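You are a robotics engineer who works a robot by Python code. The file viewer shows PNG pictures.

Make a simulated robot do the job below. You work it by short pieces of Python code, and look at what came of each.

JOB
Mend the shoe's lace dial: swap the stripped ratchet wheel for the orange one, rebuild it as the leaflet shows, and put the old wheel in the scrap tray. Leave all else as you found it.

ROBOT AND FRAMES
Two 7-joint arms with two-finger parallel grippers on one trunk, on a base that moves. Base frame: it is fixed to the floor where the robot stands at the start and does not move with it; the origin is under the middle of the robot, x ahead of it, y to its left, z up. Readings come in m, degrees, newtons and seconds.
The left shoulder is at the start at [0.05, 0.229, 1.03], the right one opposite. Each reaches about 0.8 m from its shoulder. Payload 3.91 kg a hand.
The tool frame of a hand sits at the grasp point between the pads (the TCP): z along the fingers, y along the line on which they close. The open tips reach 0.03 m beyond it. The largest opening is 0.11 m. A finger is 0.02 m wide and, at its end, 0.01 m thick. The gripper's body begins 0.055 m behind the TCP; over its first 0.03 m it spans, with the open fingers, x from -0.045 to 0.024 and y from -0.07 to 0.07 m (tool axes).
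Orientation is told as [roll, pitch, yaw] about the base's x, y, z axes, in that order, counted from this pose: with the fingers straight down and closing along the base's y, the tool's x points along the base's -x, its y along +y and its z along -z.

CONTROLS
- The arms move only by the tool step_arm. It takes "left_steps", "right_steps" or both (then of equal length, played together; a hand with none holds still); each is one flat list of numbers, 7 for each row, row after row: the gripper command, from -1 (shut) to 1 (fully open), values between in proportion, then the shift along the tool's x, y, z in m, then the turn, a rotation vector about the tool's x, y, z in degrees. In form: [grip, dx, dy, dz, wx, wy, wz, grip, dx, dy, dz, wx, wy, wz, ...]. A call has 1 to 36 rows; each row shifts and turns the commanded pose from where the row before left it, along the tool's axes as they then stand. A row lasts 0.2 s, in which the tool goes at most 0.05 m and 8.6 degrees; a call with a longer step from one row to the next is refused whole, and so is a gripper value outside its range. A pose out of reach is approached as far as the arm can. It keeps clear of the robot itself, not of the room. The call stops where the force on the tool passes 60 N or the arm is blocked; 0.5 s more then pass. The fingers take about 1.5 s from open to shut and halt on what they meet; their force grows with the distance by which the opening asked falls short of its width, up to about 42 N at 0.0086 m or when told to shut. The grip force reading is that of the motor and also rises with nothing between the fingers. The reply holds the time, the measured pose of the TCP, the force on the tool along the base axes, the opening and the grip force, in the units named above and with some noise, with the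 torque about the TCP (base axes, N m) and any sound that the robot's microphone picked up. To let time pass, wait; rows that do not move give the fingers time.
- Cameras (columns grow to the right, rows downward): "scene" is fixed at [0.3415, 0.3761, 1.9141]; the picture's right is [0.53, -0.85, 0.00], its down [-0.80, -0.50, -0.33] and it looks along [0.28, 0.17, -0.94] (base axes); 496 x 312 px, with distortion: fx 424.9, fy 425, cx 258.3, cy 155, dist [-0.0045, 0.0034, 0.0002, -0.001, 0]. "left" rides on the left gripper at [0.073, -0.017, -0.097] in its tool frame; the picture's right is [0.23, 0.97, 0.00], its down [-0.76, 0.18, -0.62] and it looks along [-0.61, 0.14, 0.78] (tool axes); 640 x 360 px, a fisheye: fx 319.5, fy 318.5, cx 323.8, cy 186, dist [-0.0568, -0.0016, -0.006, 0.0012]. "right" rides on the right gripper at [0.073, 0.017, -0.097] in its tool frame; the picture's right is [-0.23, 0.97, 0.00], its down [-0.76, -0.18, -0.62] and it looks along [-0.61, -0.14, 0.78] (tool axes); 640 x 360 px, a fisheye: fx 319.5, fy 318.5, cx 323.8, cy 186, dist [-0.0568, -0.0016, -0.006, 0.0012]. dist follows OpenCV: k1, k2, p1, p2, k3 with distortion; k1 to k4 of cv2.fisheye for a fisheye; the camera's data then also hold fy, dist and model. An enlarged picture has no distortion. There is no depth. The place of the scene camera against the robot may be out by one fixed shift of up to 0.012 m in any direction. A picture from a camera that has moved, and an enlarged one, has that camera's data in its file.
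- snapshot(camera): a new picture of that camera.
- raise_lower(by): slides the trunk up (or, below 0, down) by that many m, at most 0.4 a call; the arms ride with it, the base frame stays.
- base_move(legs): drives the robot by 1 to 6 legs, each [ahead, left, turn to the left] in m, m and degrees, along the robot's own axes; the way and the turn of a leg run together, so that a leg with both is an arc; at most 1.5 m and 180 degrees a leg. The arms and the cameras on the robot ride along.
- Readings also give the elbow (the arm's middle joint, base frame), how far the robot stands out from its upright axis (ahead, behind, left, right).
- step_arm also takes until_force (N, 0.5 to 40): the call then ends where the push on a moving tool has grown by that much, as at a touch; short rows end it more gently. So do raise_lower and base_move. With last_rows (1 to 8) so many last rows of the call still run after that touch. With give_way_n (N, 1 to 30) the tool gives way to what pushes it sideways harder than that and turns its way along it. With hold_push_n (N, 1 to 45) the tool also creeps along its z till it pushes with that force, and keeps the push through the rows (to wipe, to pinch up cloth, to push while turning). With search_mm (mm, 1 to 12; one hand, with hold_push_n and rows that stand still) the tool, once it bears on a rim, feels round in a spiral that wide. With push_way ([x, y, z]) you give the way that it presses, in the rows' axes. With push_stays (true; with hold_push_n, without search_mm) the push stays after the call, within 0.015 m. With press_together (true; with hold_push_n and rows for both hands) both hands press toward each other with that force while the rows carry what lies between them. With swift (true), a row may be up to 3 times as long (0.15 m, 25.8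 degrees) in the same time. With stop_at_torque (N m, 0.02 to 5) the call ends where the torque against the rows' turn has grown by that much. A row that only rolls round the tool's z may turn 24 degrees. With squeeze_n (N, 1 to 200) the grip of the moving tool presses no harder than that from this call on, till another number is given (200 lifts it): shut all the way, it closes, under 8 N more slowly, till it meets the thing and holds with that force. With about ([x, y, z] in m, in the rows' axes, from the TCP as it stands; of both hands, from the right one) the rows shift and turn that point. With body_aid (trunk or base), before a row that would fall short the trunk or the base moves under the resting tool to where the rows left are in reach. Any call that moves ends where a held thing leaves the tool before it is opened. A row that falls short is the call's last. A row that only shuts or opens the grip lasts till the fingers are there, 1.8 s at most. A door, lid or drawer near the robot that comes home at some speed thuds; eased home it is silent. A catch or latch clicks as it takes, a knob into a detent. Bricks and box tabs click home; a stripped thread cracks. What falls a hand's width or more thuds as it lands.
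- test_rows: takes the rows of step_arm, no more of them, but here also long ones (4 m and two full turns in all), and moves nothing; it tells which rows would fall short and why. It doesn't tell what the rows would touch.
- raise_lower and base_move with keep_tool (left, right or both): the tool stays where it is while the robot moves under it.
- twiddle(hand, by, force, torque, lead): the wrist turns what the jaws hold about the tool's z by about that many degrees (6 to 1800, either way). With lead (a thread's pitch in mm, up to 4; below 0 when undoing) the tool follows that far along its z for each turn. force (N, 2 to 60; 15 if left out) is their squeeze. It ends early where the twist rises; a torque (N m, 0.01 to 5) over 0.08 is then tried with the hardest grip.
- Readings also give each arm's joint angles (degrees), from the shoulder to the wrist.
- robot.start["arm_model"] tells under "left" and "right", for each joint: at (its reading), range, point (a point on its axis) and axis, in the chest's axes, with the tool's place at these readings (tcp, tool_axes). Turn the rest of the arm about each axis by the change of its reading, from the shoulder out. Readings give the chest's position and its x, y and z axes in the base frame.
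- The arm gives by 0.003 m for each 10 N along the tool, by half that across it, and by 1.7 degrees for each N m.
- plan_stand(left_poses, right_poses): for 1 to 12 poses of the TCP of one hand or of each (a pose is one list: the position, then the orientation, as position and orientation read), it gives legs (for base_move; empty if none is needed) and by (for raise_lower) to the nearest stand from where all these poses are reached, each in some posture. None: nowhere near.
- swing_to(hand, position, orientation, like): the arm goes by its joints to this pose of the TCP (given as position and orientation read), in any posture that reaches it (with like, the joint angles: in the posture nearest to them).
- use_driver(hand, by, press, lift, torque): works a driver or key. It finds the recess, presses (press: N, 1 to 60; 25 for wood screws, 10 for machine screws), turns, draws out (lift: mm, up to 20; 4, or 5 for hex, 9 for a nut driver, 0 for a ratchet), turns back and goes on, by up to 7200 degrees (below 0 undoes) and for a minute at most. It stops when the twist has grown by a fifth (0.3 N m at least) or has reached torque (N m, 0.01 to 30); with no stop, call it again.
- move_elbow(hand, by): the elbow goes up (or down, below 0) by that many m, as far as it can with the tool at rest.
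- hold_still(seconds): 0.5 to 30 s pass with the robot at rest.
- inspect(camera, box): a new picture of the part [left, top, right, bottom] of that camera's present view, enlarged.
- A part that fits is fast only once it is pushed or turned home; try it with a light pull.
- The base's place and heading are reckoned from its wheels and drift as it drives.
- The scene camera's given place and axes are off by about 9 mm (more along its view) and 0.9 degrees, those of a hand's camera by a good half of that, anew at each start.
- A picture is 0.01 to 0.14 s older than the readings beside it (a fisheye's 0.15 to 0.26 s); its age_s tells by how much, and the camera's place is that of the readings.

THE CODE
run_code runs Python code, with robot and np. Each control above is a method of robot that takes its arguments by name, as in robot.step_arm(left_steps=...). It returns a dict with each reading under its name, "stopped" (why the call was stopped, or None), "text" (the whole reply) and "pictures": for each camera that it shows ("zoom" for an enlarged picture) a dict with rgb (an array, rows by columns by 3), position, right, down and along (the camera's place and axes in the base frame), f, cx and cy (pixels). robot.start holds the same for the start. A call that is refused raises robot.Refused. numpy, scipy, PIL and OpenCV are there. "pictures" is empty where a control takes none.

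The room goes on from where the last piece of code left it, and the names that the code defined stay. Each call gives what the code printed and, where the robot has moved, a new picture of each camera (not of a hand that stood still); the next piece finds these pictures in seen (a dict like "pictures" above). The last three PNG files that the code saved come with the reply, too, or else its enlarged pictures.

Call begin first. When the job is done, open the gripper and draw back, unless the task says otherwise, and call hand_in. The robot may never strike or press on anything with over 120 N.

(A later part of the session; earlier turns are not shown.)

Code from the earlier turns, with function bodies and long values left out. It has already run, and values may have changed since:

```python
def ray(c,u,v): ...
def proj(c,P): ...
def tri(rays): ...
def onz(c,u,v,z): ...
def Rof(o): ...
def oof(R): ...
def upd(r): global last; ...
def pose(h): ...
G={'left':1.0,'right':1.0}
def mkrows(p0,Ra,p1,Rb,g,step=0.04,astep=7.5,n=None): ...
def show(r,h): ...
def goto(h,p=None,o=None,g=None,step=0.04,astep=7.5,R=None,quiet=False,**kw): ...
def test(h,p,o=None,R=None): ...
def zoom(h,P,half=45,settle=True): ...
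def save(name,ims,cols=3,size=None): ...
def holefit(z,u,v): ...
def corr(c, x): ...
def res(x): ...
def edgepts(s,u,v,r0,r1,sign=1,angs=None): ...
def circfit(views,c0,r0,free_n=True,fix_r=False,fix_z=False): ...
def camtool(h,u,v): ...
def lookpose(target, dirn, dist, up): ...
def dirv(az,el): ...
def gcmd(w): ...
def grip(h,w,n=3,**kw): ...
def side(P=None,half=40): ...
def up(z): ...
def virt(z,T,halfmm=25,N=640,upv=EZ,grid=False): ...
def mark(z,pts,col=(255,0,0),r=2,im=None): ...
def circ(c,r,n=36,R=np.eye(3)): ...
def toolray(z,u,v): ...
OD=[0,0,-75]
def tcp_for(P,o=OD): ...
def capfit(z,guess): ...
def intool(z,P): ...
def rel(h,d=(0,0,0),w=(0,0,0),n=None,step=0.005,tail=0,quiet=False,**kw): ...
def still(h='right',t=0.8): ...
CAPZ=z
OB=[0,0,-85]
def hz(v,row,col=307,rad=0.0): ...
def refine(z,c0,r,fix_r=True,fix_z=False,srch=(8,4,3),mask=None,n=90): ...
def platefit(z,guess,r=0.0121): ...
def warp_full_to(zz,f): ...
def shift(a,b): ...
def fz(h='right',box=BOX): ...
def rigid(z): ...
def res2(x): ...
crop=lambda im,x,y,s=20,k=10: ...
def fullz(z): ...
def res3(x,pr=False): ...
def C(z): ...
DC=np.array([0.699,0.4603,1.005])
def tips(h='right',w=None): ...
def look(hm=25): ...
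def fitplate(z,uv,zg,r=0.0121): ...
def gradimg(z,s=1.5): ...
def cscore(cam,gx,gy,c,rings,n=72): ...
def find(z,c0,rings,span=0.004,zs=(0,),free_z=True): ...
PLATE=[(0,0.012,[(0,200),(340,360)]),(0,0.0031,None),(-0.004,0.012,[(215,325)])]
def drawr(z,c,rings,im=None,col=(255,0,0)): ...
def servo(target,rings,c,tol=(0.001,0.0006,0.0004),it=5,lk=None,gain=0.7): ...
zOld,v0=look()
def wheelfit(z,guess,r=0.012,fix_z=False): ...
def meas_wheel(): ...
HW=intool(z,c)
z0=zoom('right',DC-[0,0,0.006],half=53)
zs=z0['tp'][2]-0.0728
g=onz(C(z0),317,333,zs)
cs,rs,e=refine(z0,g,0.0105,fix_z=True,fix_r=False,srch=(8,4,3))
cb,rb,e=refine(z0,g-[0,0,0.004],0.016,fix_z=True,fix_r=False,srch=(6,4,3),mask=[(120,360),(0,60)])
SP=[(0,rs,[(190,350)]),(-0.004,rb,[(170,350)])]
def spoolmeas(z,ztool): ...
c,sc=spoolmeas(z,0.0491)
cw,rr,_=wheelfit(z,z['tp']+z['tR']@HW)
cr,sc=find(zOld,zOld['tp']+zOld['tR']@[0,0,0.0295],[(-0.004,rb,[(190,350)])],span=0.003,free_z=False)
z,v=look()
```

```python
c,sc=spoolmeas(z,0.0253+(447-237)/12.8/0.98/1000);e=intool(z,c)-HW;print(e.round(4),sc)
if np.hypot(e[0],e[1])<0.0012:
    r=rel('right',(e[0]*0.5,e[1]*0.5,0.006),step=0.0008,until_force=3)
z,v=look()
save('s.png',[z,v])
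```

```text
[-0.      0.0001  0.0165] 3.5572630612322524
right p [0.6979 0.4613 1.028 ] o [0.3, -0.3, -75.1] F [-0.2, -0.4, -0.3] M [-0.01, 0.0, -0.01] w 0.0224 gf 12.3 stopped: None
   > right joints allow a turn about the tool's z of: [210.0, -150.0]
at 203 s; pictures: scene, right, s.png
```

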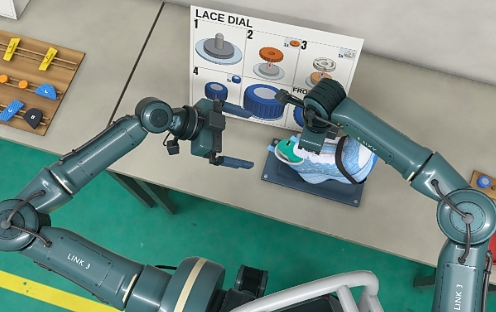

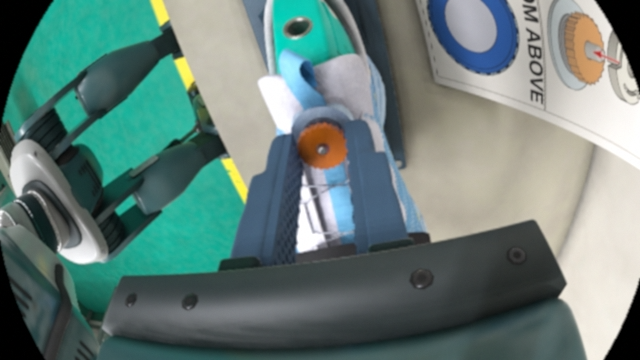

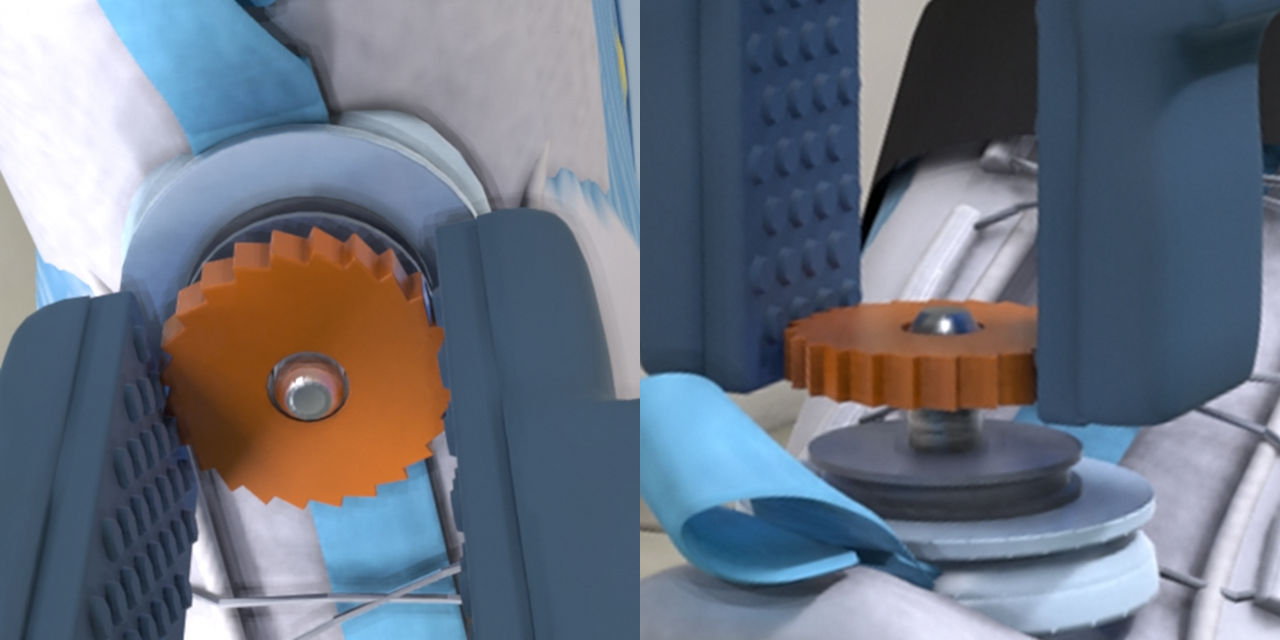

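```python
r=rel('right',(0,0,0.008),step=0.0008,until_force=4)
r=upd(robot.step_arm(right_steps=[-1,0,0,0,0,0,0]*5,hold_push_n=4));show(r,'right')
z0,v0=look()
r=grip('right',0.033)
r=rel('right',(0,0,-0.02),step=0.003,until_force=5)
z,v=look()
save('s.png',[v0,z,v])
```

```text
right p [0.6974 0.4607 1.0226] o [0.3, -0.3, -75.1] F [-0.2, -1.4, -0.1] M [0.02, -0.01, 0.0] w 0.0224 gf 11.5 stopped: stopped in row 10 (right hand): the force on the tool changed by as much as was asked; the commanded pose now lies on the row's line, as far along as the tool got
   > right joints allow a turn about the tool's z of: [210.0, -150.0]
   > stopped in row 10 (right hand): the force on the tool changed by as much as was asked; the commanded pose now lies on the row's line, as far along as the tool got
right p [0.6974 0.4607 1.0226] o [0.4, -0.2, -75.1] F [-0.5, -0.9, 4.0] M [-0.02, 0.03, -0.02] w 0.0224 gf 12.4 stopped: None
   > right joints allow a turn about the tool's z of: [210.0, -150.0]
right p [0.6974 0.4607 1.0226] o [0.3, -0.3, -75.1] F [0.1, 0.2, 0.7] M [-0.01, -0.01, 0.0] w 0.0333 gf 0.2 stopped: None
   > right joints allow a turn about the tool's z of: [210.0, -150.0]
right p [0.6964 0.459  1.04  ] o [0.3, -0.2, -75.1] F [-1.1, -0.4, -0.8] M [-0.01, -0.02, 0.0] w 0.0333 gf 0.0 stopped: None
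   > right joints allow a turn about the tool's z of: [210.0, -150.0]
at 211 s; pictures: scene, right, s.png
```

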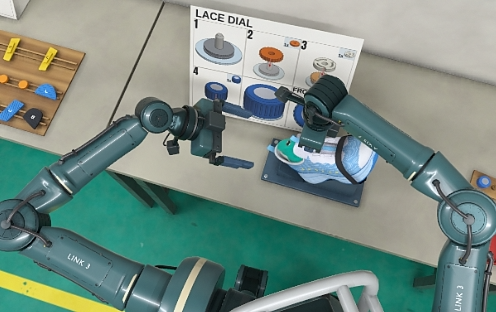

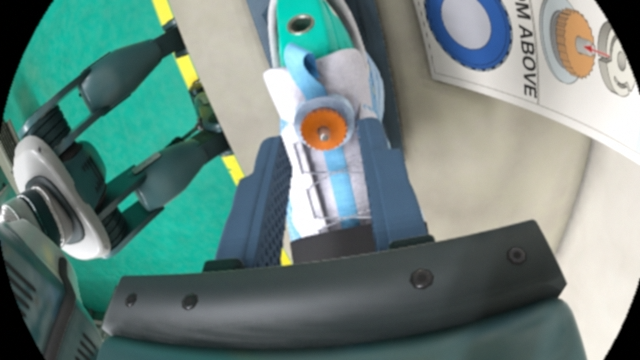

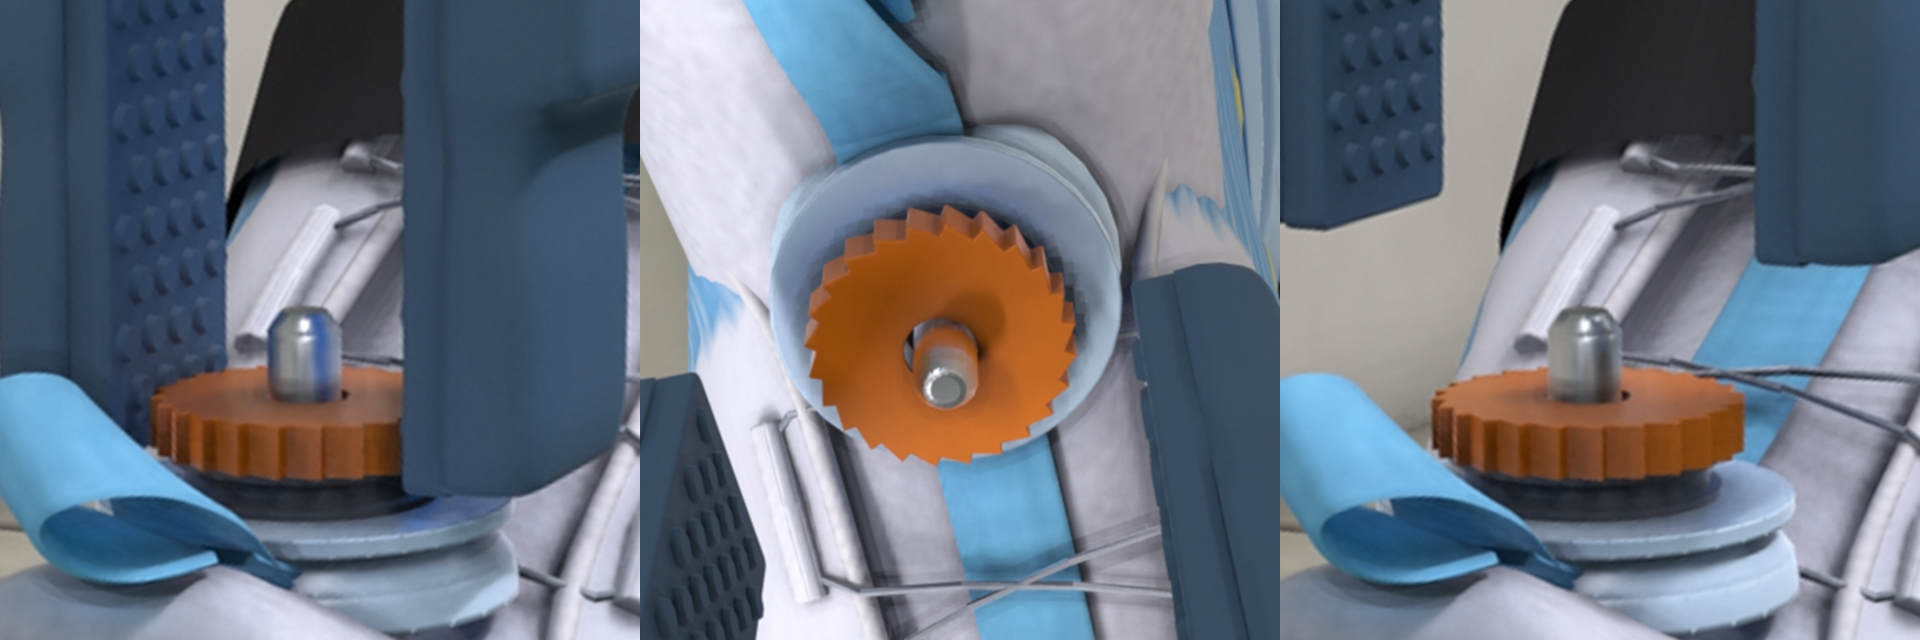

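```python
r=goto('right',[0.70,0.459,1.14],OD,step=0.025)
r=goto('right',[0.92,0.0,1.12],OB)
PL=np.array([0.9407,-0.0346,0.819])
r=goto('right',PL+[0,0,0.075],OB,step=0.03)
r=goto('right',PL+[0,0,0.042],OB,step=0.01)
z,c=servo([0.0007,0.0002,0.0266],PLATE,PL,tol=(0.0013,0.0006,0.0004),it=6)
save('s.png',[drawr(z,c,PLATE)])
```

```text
right p [0.703  0.4603 1.1418] o [-0.5, 0.1, -75.0] F [-0.3, -0.2, -0.7] M [-0.03, -0.03, 0.0] w 0.0333 gf 0.0 stopped: None
   > right joints allow a turn about the tool's z of: [210.0, -140.0]
right p [0.9204 0.0039 1.1191] o [-0.1, 0.4, -84.9] F [0.6, -0.7, -0.1] M [-0.06, -0.01, -0.01] w 0.0333 gf 0.0 stopped: None
   > right joints allow a turn about the tool's z of: [250.0, -100.0]
right p [ 0.9412 -0.038   0.8948] o [0.0, -0.2, -84.9] F [0.2, 0.3, -0.7] M [0.01, -0.01, 0.02] w 0.0333 gf 0.1 stopped: None
   > right joints allow a turn about the tool's z of: [250.0, -90.0]
right p [ 0.9427 -0.0348  0.8608] o [0.0, -0.2, -84.9] F [-0.1, 0.4, -0.2] M [0.04, 0.0, 0.0] w 0.0333 gf 0.1 stopped: None
   > right joints allow a turn about the tool's z of: [250.0, -90.0]
  in tool [ 0.6 -0.9 40.9] score 4.95 [0.9424, -0.035, 0.8605]
  in tool [ 0.9  0.7 26.8] score 5.22 [0.9415, -0.0358, 0.8464]
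at 221 s; pictures: scene, right, s.png
```

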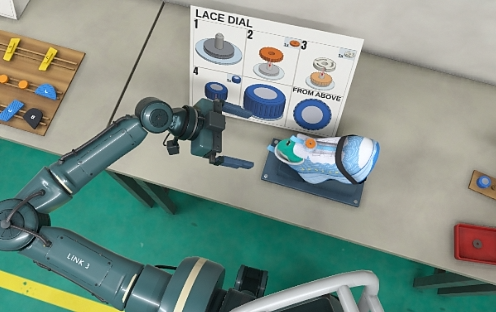

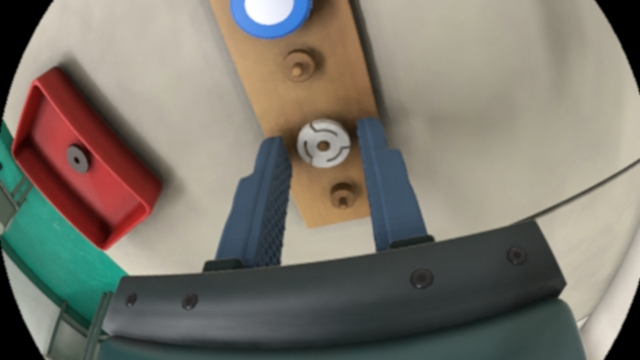

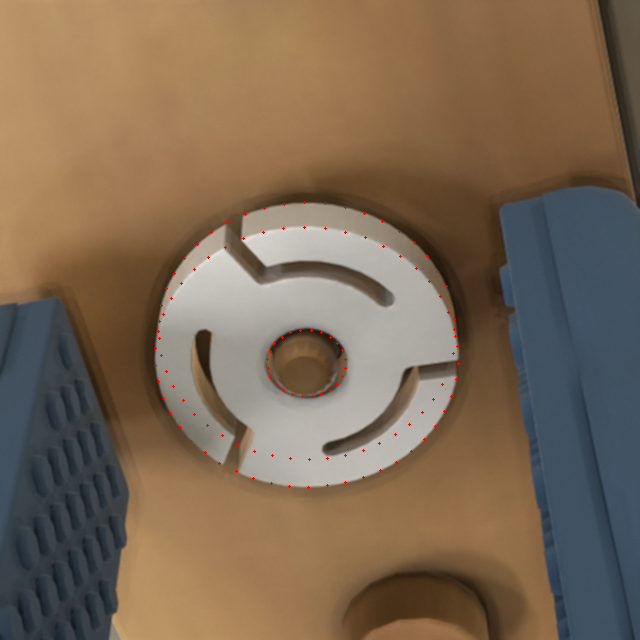

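```python
G['right']=-1
r=upd(robot.step_arm(right_steps=[-1,0,0,0,0,0,0]*4,squeeze_n=14));show(r,'right')
still()
r=rel('right',(0,0,-0.012),step=0.0015,until_force=6)
r=rel('right',(0,0,-0.03),step=0.006)
p,R=pose('right');g=p+R@[0.0009,0.0002,0.0268]
z=zoom('right',g,half=53)
c,sc=find(z,g,PLATE,span=0.002);HP=intool(z,c);print(HP.round(4),sc)
save('s.png',[drawr(z,c,PLATE)])
```

```text
right p [ 0.9415 -0.0358  0.8464] o [0.0, -0.3, -84.9] F [0.1, 0.4, 0.6] M [-0.03, 0.01, 0.0] w 0.0223 gf 11.4 stopped: None
   > right joints allow a turn about the tool's z of: [250.0, -90.0]
right p [ 0.9415 -0.0358  0.8464] o [0.0, -0.3, -84.9] F [1.0, -0.9, 0.4] M [-0.01, 0.0, 0.02] w 0.0223 gf 11.7 stopped: None
right p [ 0.9397 -0.0351  0.8576] o [0.0, -0.3, -84.9] F [0.6, 0.1, 0.3] M [-0.01, -0.01, 0.02] w 0.0223 gf 11.9 stopped: None
   > right joints allow a turn about the tool's z of: [250.0, -90.0]
right p [ 0.9395 -0.033   0.8875] o [0.1, -0.3, -84.9] F [-0.2, 0.0, -0.3] M [0.01, 0.03, -0.01] w 0.0223 gf 11.7 stopped: None
   > right joints allow a turn about the tool's z of: [250.0, -90.0]
[0.0006 0.0002 0.0272] 3.4278588809177073
at 227 s; pictures: scene, right, s.png
```

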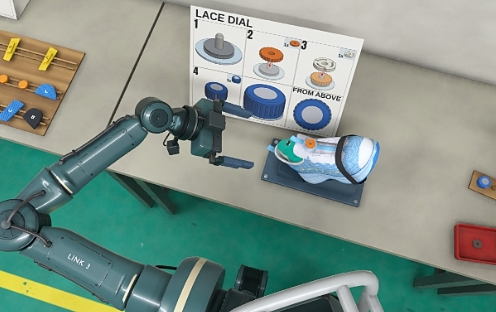

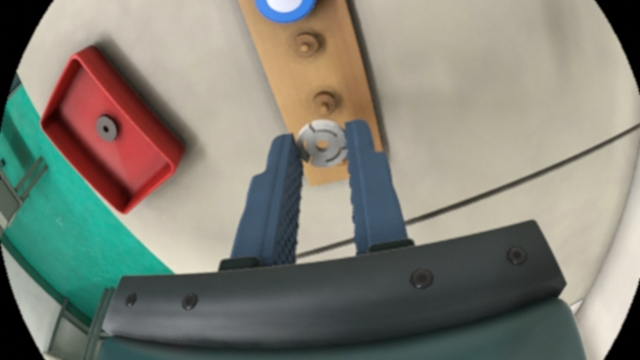

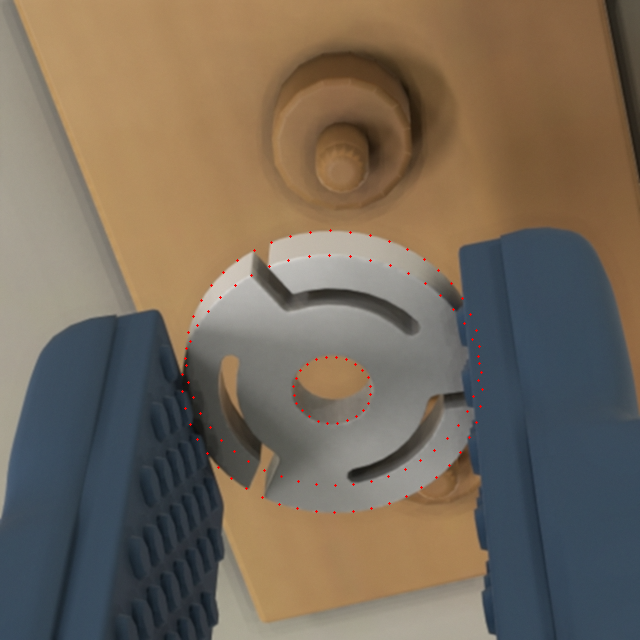

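```python
r=goto('right',[0.92,0.0,1.12],OB,step=0.03)
r=goto('right',[0.70,0.459,1.13],OD,step=0.03)
r=goto('right',[0.6978,0.460,1.062],OD,step=0.015)
p,R=pose('right')
t=R.T@(np.array([0.6978,0.460,1.040])-p)
r=rel('right',t,step=0.003,until_force=3)
z,v=look()
save('s.png',[z,v])
```

```text
right p [ 0.9196 -0.0043  1.121 ] o [-0.1, 0.2, -85.0] F [0.3, 0.1, -1.0] M [-0.03, -0.04, -0.01] w 0.0223 gf 12.2 stopped: None
   > right joints allow a turn about the tool's z of: [250.0, -90.0]
right p [0.7018 0.4599 1.1282] o [0.2, 0.2, -74.9] F [-0.7, -0.2, 0.8] M [0.0, 0.02, 0.02] w 0.0223 gf 11.8 stopped: None
   > right joints allow a turn about the tool's z of: [210.0, -140.0]
right p [0.6965 0.4604 1.0622] o [0.3, -0.3, -74.8] F [-0.7, -0.1, -1.0] M [-0.02, 0.01, 0.01] w 0.0223 gf 11.7 stopped: None
   > right joints allow a turn about the tool's z of: [210.0, -150.0]
right p [0.697  0.4599 1.0421] o [0.4, -0.2, -74.9] F [-0.3, -0.6, 0.3] M [-0.02, -0.04, 0.01] w 0.0223 gf 11.9 stopped: None
   > right joints allow a turn about the tool's z of: [210.0, -150.0]
at 237 s; pictures: scene, right, s.png
```

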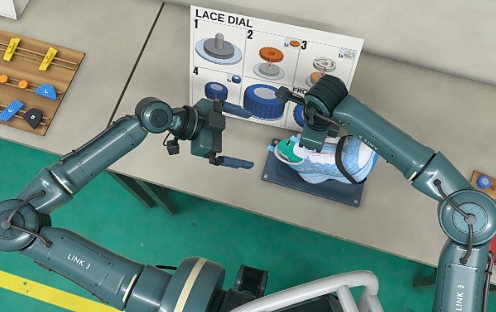

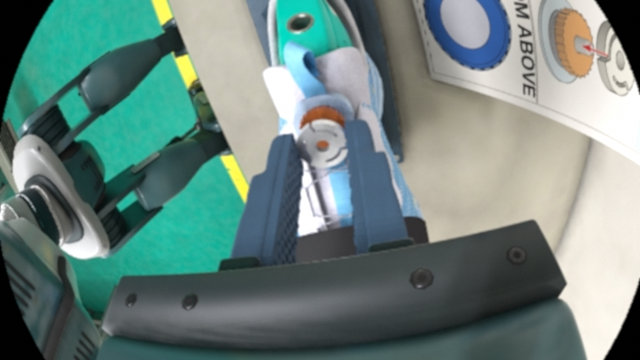

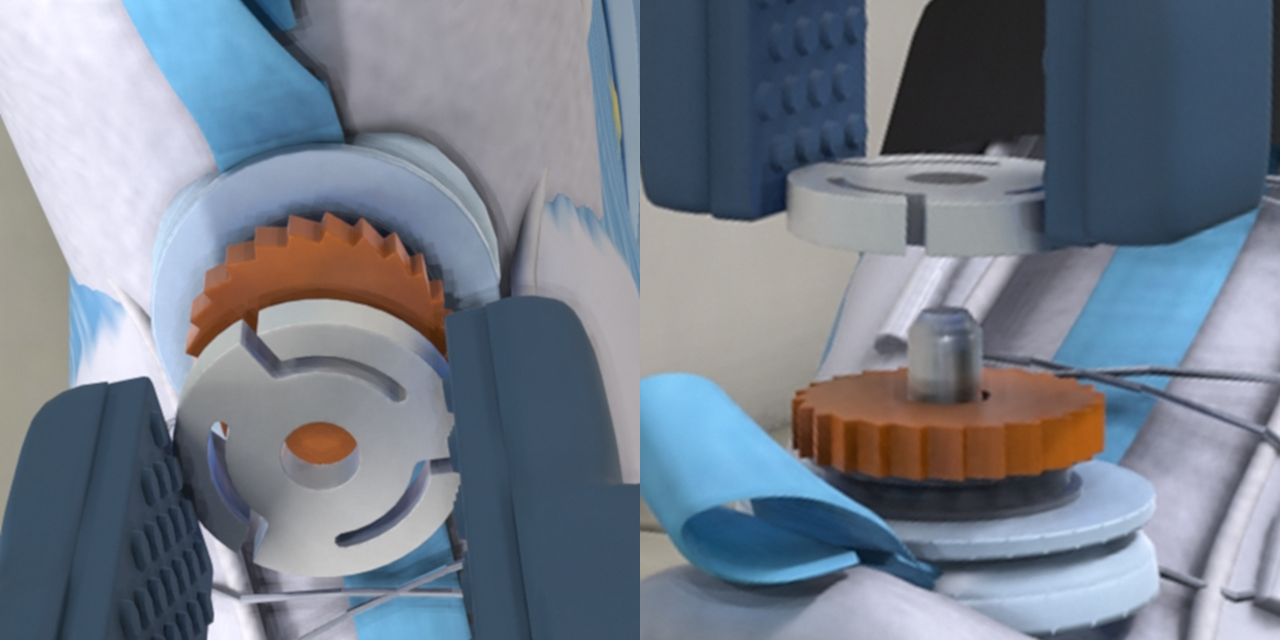

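```python
SB=[(-0.004,rb,[(170,350)])]
def basemeas(z,ztool):
    g=z['tp']+z['tR']@[0,0,ztool]
    c,sc=find(z,g,SB,span=0.003,free_z=False);return c,sc
c,sc=basemeas(z,HP[2]+(447-178)/12.8/0.98/1000);e=intool(z,c)-HP;print(e.round(4),sc)
im=drawr(z,c,SB)
if np.hypot(e[0],e[1])<0.0015:
    r=rel('right',(e[0]*0.6,e[1]*0.6,0.005),step=0.001,until_force=3)
z,v=look()
save('s.png',[im,z,v])
```

```text
[-0.0005  0.0005  0.0214] 2.960180819953111
right p [0.6973 0.4598 1.0359] o [0.3, -0.2, -74.8] F [-0.5, 0.8, -0.5] M [0.02, -0.02, 0.01] w 0.0223 gf 11.9 stopped: None
   > right joints allow a turn about the tool's z of: [210.0, -150.0]
at 239 s; pictures: scene, right, s.png
```

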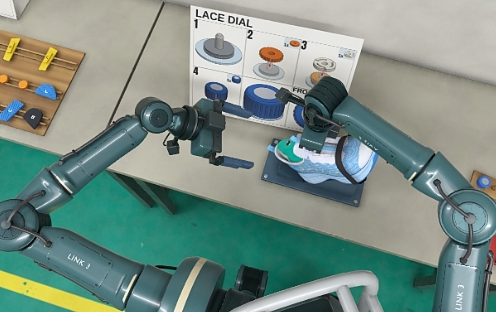

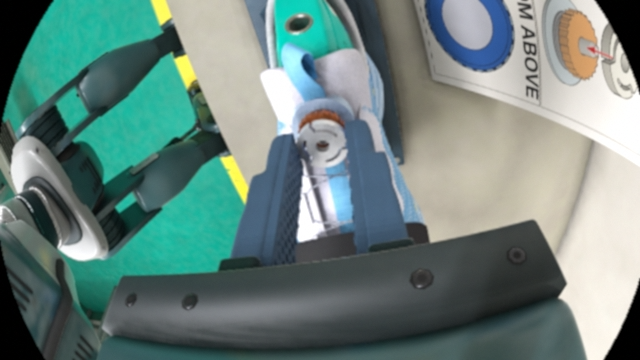

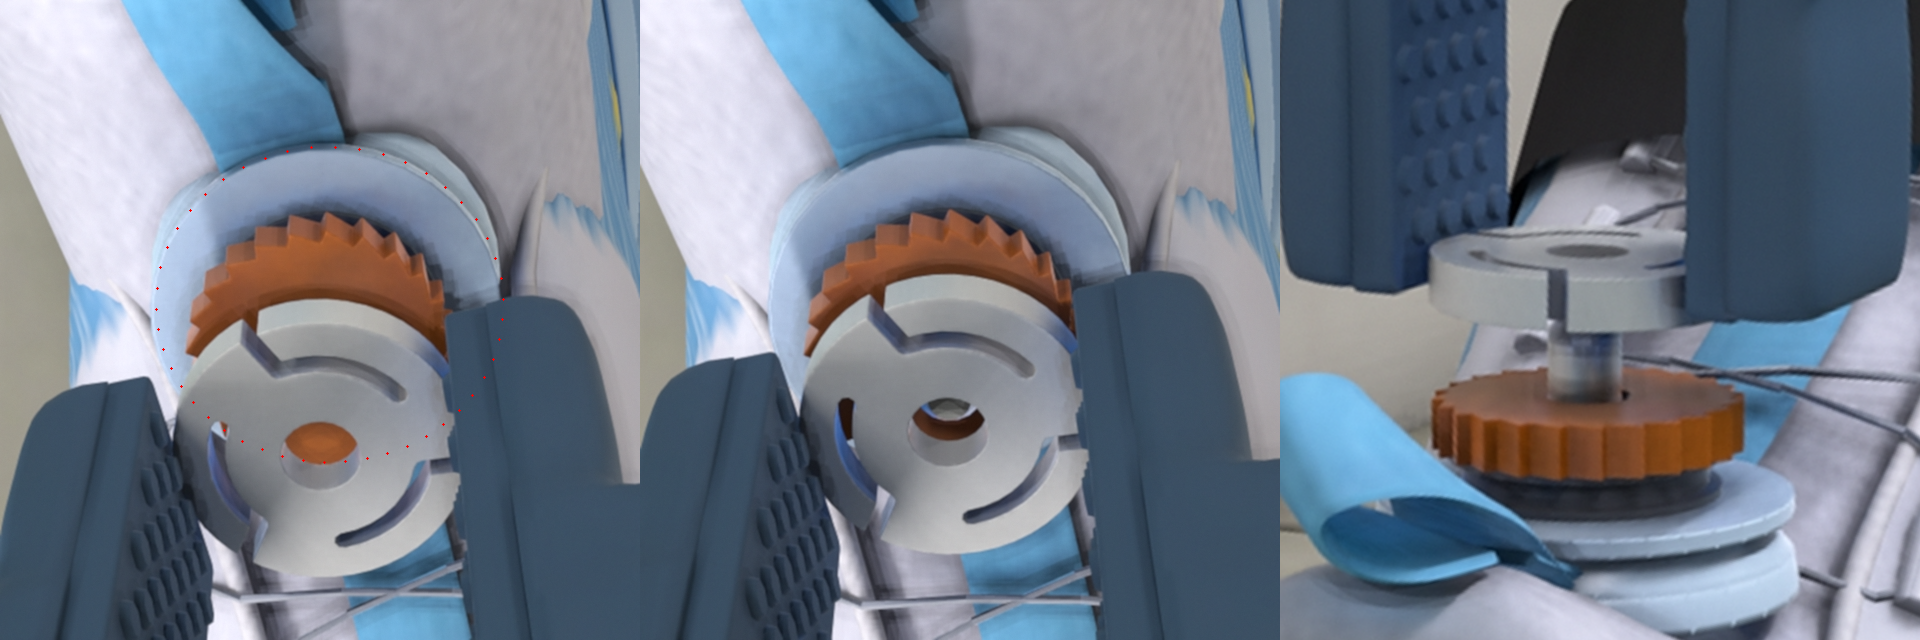

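```python
r=rel('right',(0,0.0001,0.011),step=0.0008,until_force=3)
z,v=look()
save('s.png',[z,v])
```

```text
right p [0.6981 0.4596 1.0287] o [0.3, -0.2, -74.8] F [0.0, -0.1, 1.8] M [-0.01, 0.05, 0.04] w 0.0223 gf 11.5 stopped: stopped in row 13 (right hand): the force on the tool changed by as much as was asked; the commanded pose now lies on the row's line, as far along as the tool got
   > right joints allow a turn about the tool's z of: [210.0, -150.0]
   > stopped in row 13 (right hand): the force on the tool changed by as much as was asked; the commanded pose now lies on the row's line, as far along as the tool got
at 243 s; pictures: scene, right, s.png
```

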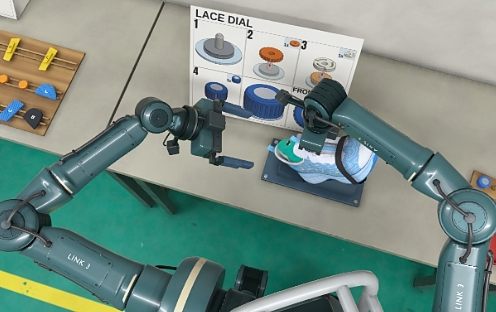

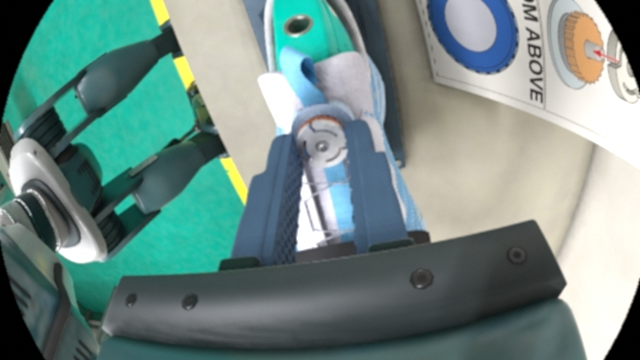

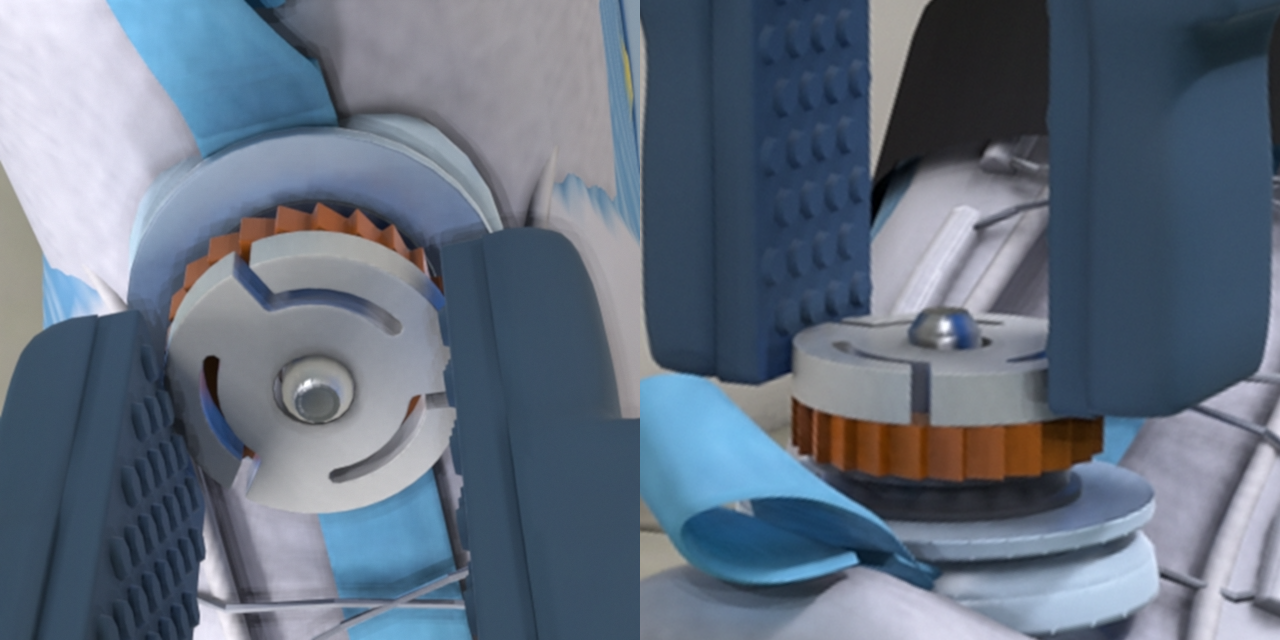

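```python
r=grip('right',0.033)
r=rel('right',(0,0,-0.02),step=0.003,until_force=5)
zS,vS=look()
r=goto('right',[0.70,0.459,1.14],OD,step=0.025)
r=goto('right',[0.92,0.03,1.12],OB,g=gcmd(0.044))
CPK=np.array([0.9312,0.0355,0.8235])
r=goto('right',CPK+[0,0,0.08],OB,step=0.03)
r=goto('right',CPK+[0,0,0.042],OB,step=0.01)
CAPR=[(0,0.009,None)]
def capmeas(z,g):
    c,sc=find(z,g,CAPR,span=0.004,free_z=False)
    c,e=capfit(z,c);return c,e
z=zoom('right',CPK,half=60)
c,e=capmeas(z,CPK);print(c,e,intool(z,c).round(4))
print('first grip',intool(CAPZ,capfit(CAPZ,np.array([0.6995,0.4603,1.005]))[0]).round(4))
save('s.png',[zS,vS,drawr(z,c,CAPR)])
```

```text
right p [0.6981 0.4596 1.0288] o [0.4, -0.2, -75.3] F [0.0, 0.6, 0.5] M [0.01, -0.01, 0.0] w 0.0334 gf 0.0 stopped: None
   > right joints allow a turn about the tool's z of: [210.0, -150.0]
right p [0.6979 0.4612 1.05  ] o [0.4, -0.2, -75.3] F [-0.1, 0.6, 0.1] M [-0.02, 0.02, -0.01] w 0.0334 gf 0.0 stopped: None
   > right joints allow a turn about the tool's z of: [210.0, -150.0]
right p [0.7005 0.4575 1.14  ] o [-0.4, 0.1, -74.8] F [-0.1, -1.6, -0.7] M [-0.02, 0.01, -0.01] w 0.0334 gf 0.1 stopped: None
   > right joints allow a turn about the tool's z of: [210.0, -140.0]
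right p [0.9182 0.0291 1.1196] o [0.1, -0.1, -85.0] F [0.9, 1.2, 0.1] M [-0.02, 0.0, 0.02] w 0.0443 gf 0.1 stopped: None
   > right joints allow a turn about the tool's z of: [250.0, -100.0]
right p [0.932  0.0369 0.9048] o [0.2, -0.2, -85.1] F [-0.4, -0.6, 0.3] M [-0.01, 0.0, 0.0] w 0.0443 gf 0.1 stopped: None
   > right joints allow a turn about the tool's z of: [240.0, -100.0]
right p [0.9333 0.0353 0.8639] o [-0.1, 0.3, -85.1] F [-0.3, 0.1, 0.5] M [-0.03, 0.01, -0.02] w 0.0443 gf 0.1 stopped: None
   > right joints allow a turn about the tool's z of: [240.0, -100.0]
[0.93142368 0.03464198 0.82601744] 0.025004671326700013 [-0.001  -0.0014  0.0383]
first grip [0.0016 0.0005 0.0134]
at 254 s; pictures: scene, right, s.png
```

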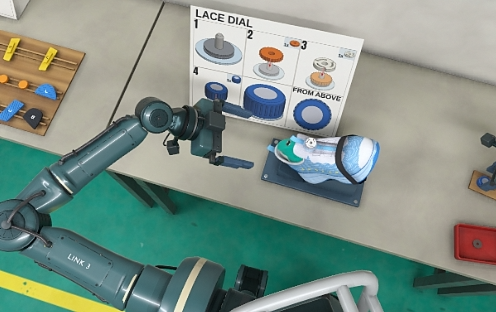

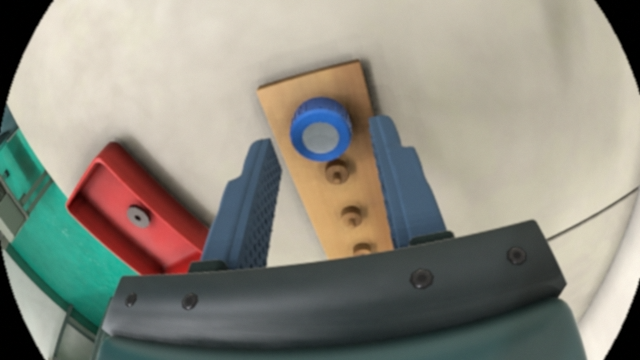

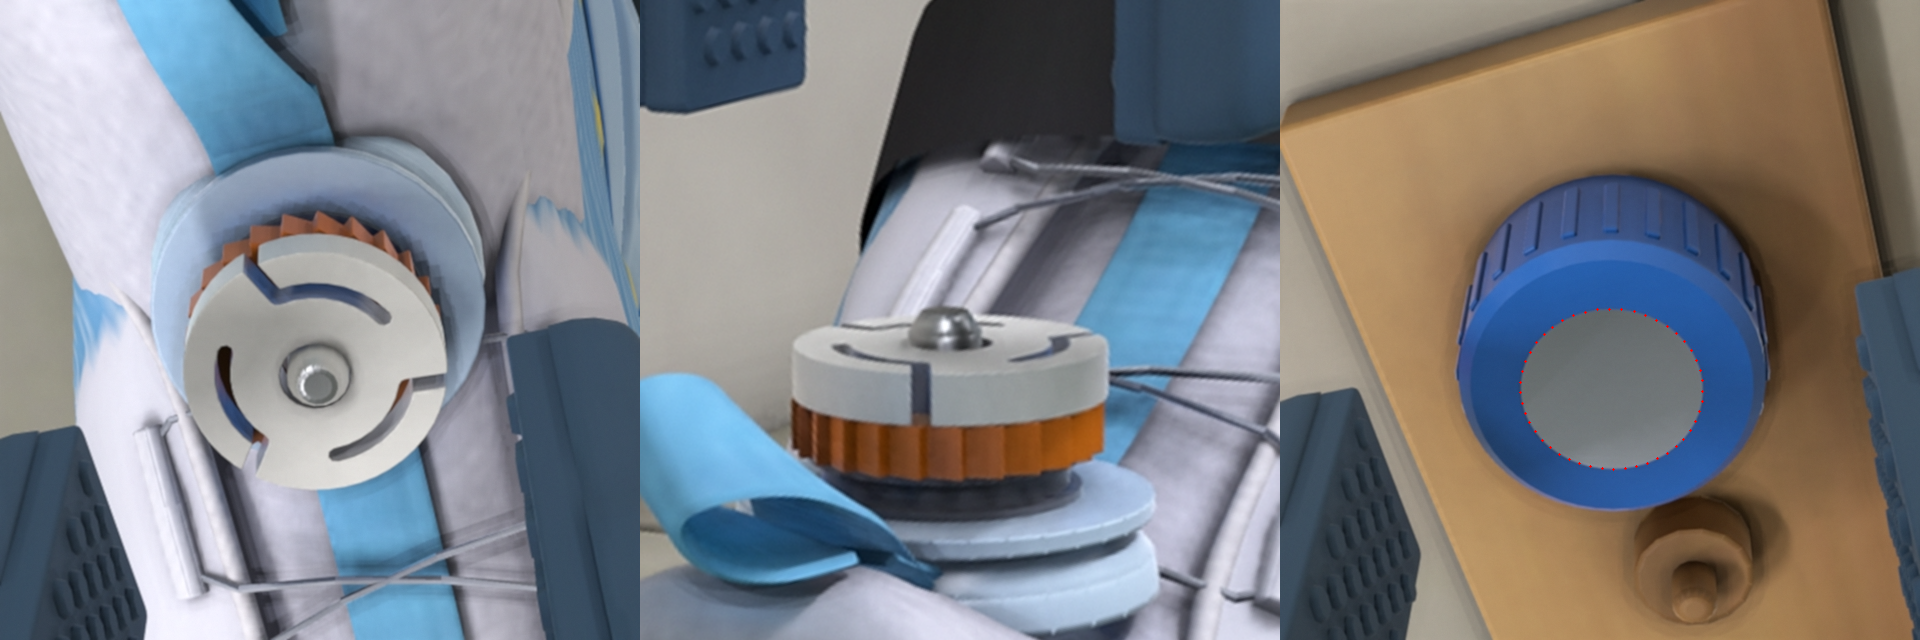

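```python
tg=np.array([0.0005,0.0003,0.0175])
r=rel('right',intool(z,c)-tg,step=0.002,until_force=3)
for i in range(4):
    z=zoom('right',c,half=60);c,e=capmeas(z,c);t=intool(z,c);print((t*1000).round(1),e)
    d=t-tg
    if np.all(np.abs(d)<[0.001,0.0008,0.0012]) or i==3: break
    rel('right',d*0.7,quiet=True,until_force=3)
G['right']=-1
r=upd(robot.step_arm(right_steps=[-1,0,0,0,0,0,0]*4,squeeze_n=30));show(r,'right')
still()
r=rel('right',(0,0,-0.035),step=0.004,until_force=8)
p,R=pose('right');g=p+R@t
z=zoom('right',g,half=60);c,e=capmeas(z,g);HC=intool(z,c);print(HC.round(4),e)
save('s.png',[drawr(z,c,CAPR)])
```

```text
right p [0.9301 0.0339 0.8429] o [-0.1, 0.3, -85.1] F [1.0, 0.2, 0.0] M [-0.01, 0.0, -0.02] w 0.0443 gf 0.1 stopped: None
   > right joints allow a turn about the tool's z of: [240.0, -100.0]
[ 0.6  1.3 17.5] 0.02225065805491423
[ 0.2  0.3 17.6] 0.024649802183474352
right p [0.9308 0.0343 0.8429] o [-0.1, 0.3, -85.1] F [-0.1, -1.0, 0.1] M [0.01, 0.02, 0.0] w 0.0301 gf 26.1 stopped: None
   > right joints allow a turn about the tool's z of: [240.0, -100.0]
right p [0.9308 0.0343 0.8429] o [-0.1, 0.3, -85.1] F [0.0, -0.8, 0.8] M [0.01, -0.01, -0.02] w 0.0301 gf 26.4 stopped: None
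right p [0.93   0.0351 0.8794] o [0.0, 0.3, -85.1] F [-0.1, 0.2, -0.8] M [0.02, -0.04, -0.03] w 0.0301 gf 26.5 stopped: None
   > right joints allow a turn about the tool's z of: [240.0, -100.0]
[0.0003 0.0005 0.0172] 0.7291888148109283
at 264 s; pictures: scene, right, s.png
```

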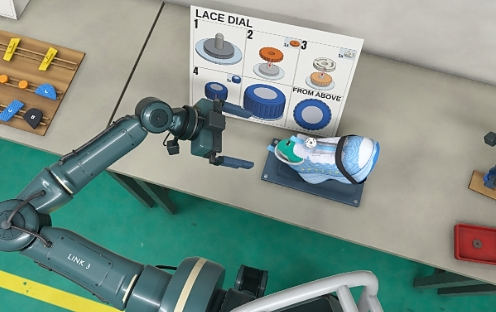

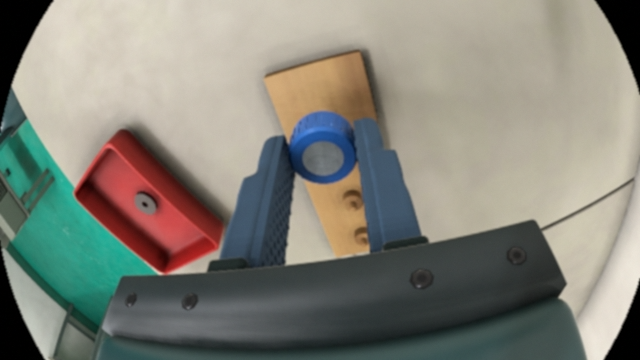

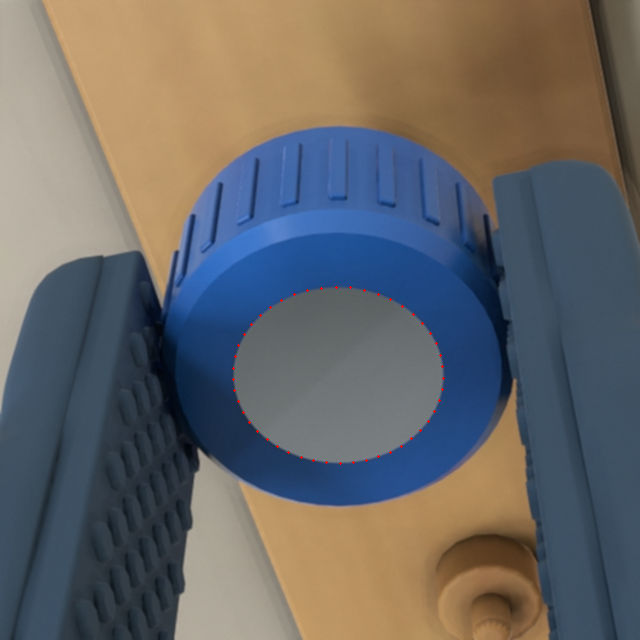

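```python
HC=np.array([0.0002,0.0003,0.0176])
r=goto('right',[0.92,0.03,1.13],OB,step=0.03)
r=goto('right',[0.70,0.459,1.14],OD,step=0.03)
r=goto('right',[0.6978,0.460,1.07],OD,step=0.015)
p,R=pose('right')
t=R.T@(np.array([0.6978,0.460,1.045])-p)
r=rel('right',t,step=0.003,until_force=3)
z,v=look()
s=side(DC+[0,0,0.006],half=50);v2=virt(s,DC+[0,0,0.005],32)
save('s.png',[z,v,v2])
```

```text
right p [0.9197 0.0264 1.1305] o [-0.1, 0.3, -85.0] F [0.1, 0.7, 0.0] M [-0.01, 0.0, -0.01] w 0.0301 gf 26.2 stopped: None
   > right joints allow a turn about the tool's z of: [250.0, -100.0]
right p [0.6999 0.4626 1.1372] o [-0.2, -0.2, -74.8] F [-0.4, -0.1, -0.1] M [0.01, -0.02, 0.01] w 0.0301 gf 26.5 stopped: None
   > right joints allow a turn about the tool's z of: [210.0, -140.0]
right p [0.6979 0.4585 1.0698] o [-0.1, -0.2, -74.8] F [-0.1, -0.1, -0.6] M [-0.01, 0.0, 0.01] w 0.0301 gf 26.1 stopped: None
   > right joints allow a turn about the tool's z of: [210.0, -150.0]
right p [0.6974 0.461  1.0447] o [-0.1, -0.3, -74.8] F [0.1, -0.1, 0.3] M [0.02, -0.04, 0.01] w 0.0301 gf 26.4 stopped: None
   > right joints allow a turn about the tool's z of: [210.0, -150.0]
at 274 s; pictures: scene, right, s.png
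```

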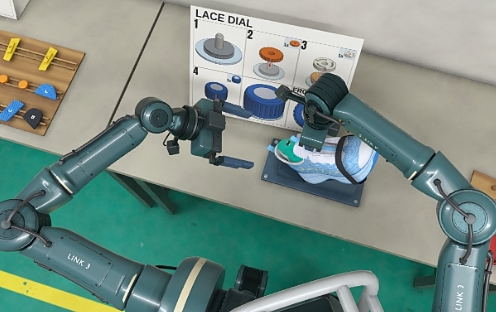

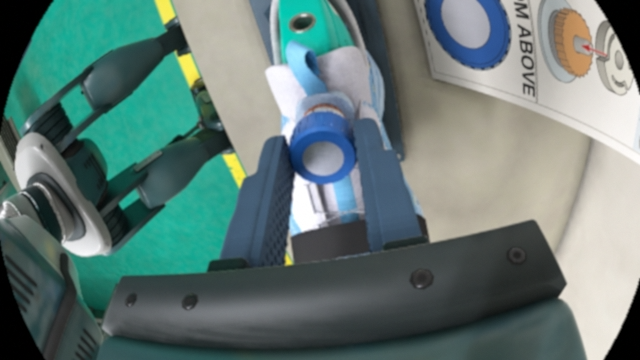

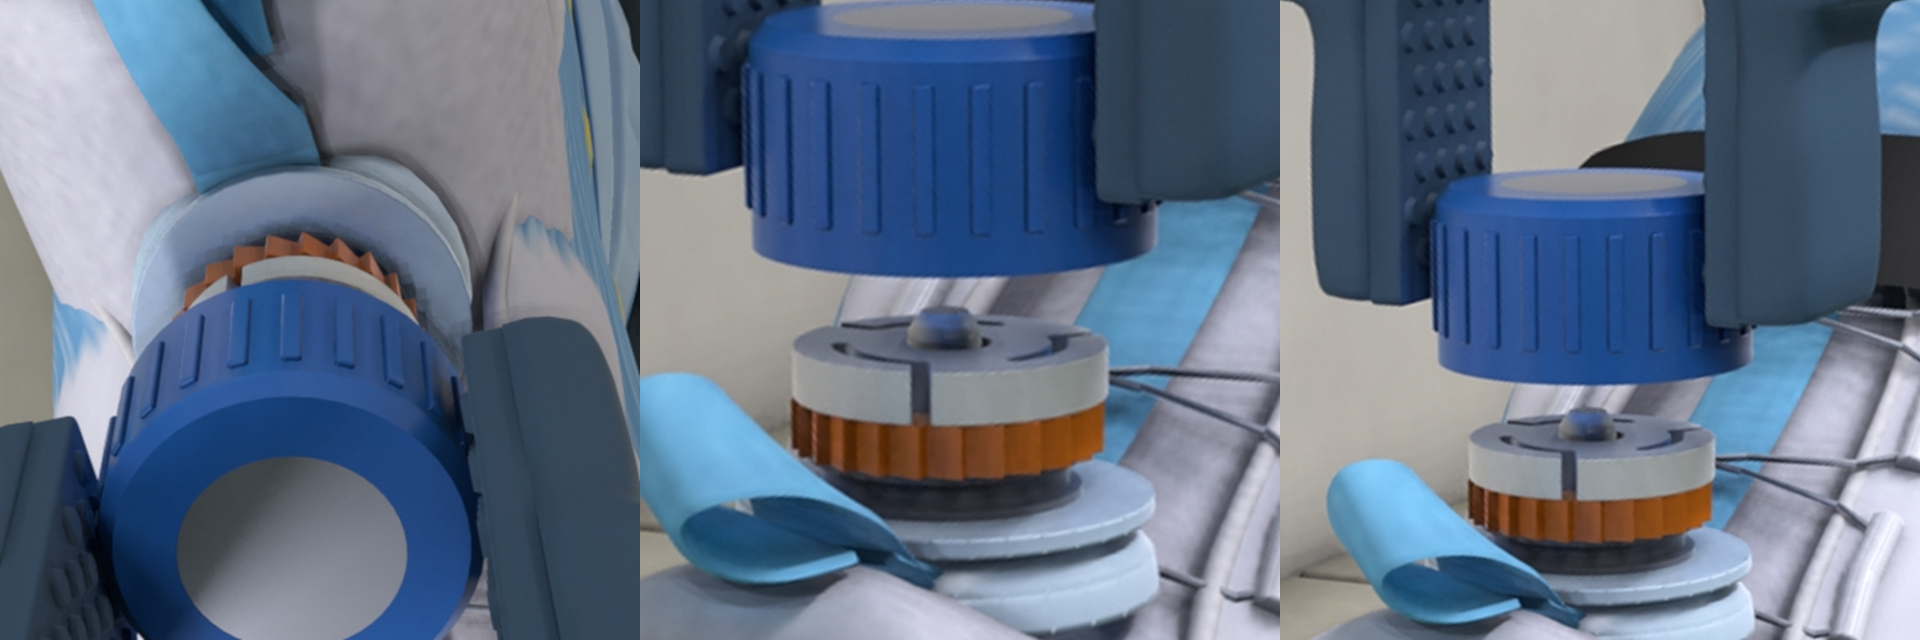

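```python
c,sc=basemeas(z,0.0519);e=intool(z,c)-HC;print(e.round(4),sc)
im=drawr(z,c,SB)
r=rel('right',(e[0]*0.7,e[1]*0.7,0.006),step=0.001,until_force=3)
z,v=look()
save('s.png',[im,z,v])
```

```text
[-0.0006  0.0009  0.0343] 2.9820906887109015
right p [0.6976 0.4595 1.0377] o [-0.1, -0.2, -74.8] F [0.5, 0.0, -0.5] M [-0.03, -0.01, 0.0] w 0.0301 gf 26.6 stopped: None
   > right joints allow a turn about the tool's z of: [210.0, -150.0]
at 276 s; pictures: scene, right, s.png
```

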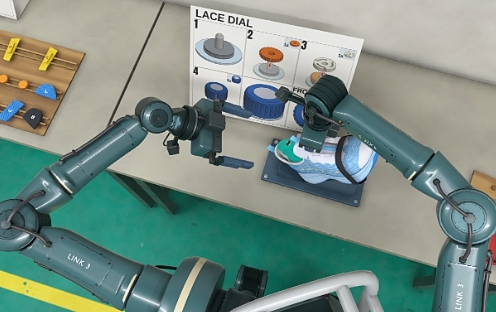

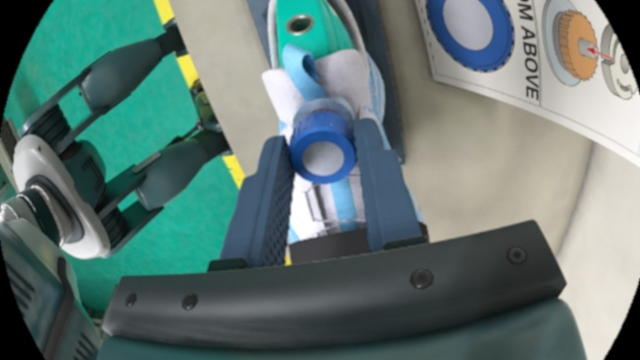

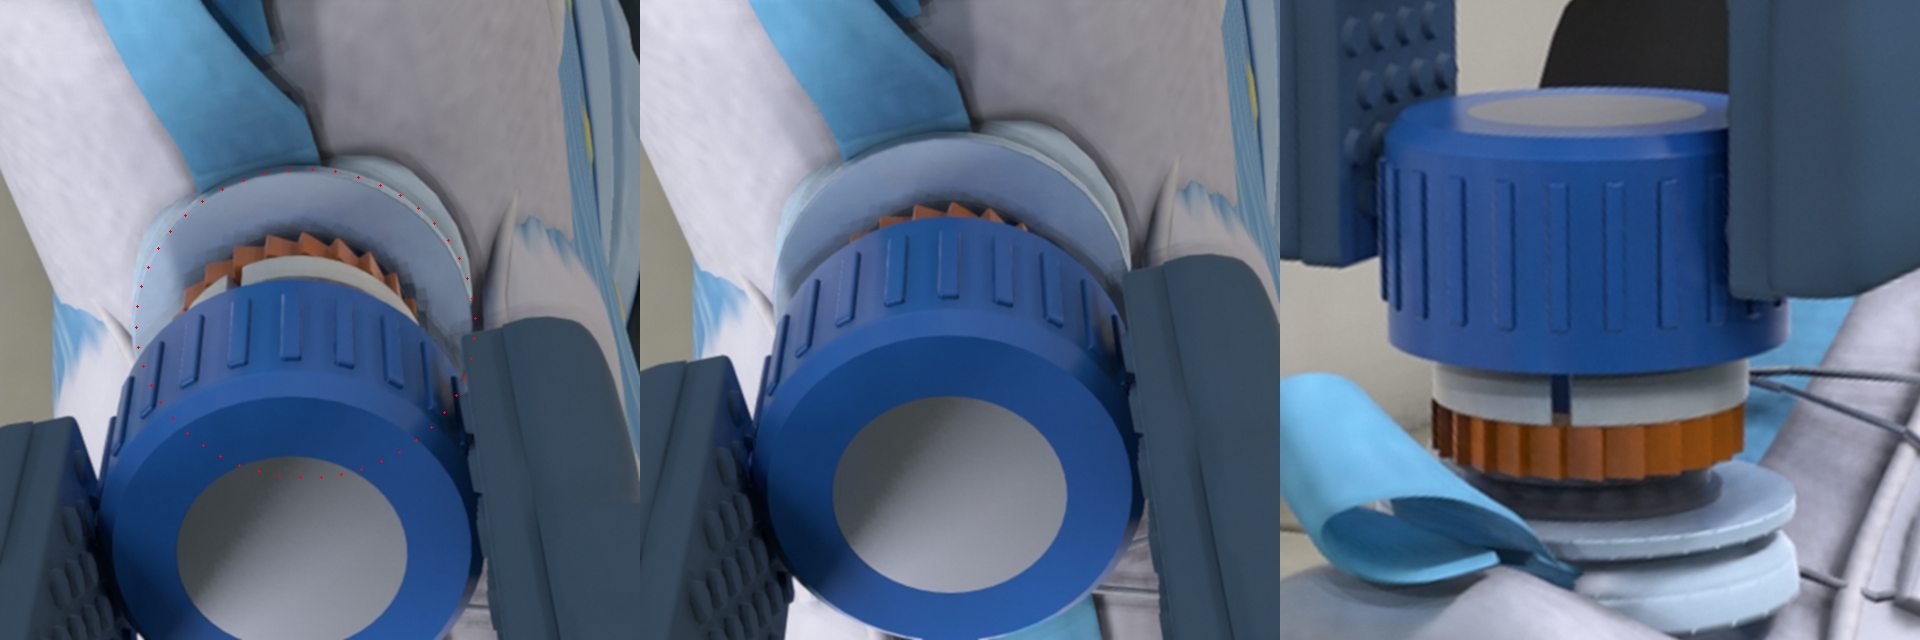

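```python
c,sc=basemeas(z,0.0176+(447-110)/12.8/0.98/1000);e=intool(z,c)-HC;print(e.round(4),sc)
r=rel('right',(0,0,0.016),step=0.0008,until_force=4)
z,v=look()
save('s.png',[z,v])
```

```text
[-0.0003 -0.0002  0.0269] 3.861954766378404
right p [0.6994 0.4606 1.0263] o [-0.1, -0.2, -74.8] F [1.0, 0.1, 0.5] M [0.03, -0.02, 0.0] w 0.0301 gf 26.1 stopped: stopped in row 20 (right hand): the force on the tool changed by as much as was asked; the commanded pose now lies on the row's line, as far along as the tool got
   > right joints allow a turn about the tool's z of: [210.0, -150.0]
   > stopped in row 20 (right hand): the force on the tool changed by as much as was asked; the commanded pose now lies on the row's line, as far along as the tool got
at 282 s; pictures: scene, right, s.png
```

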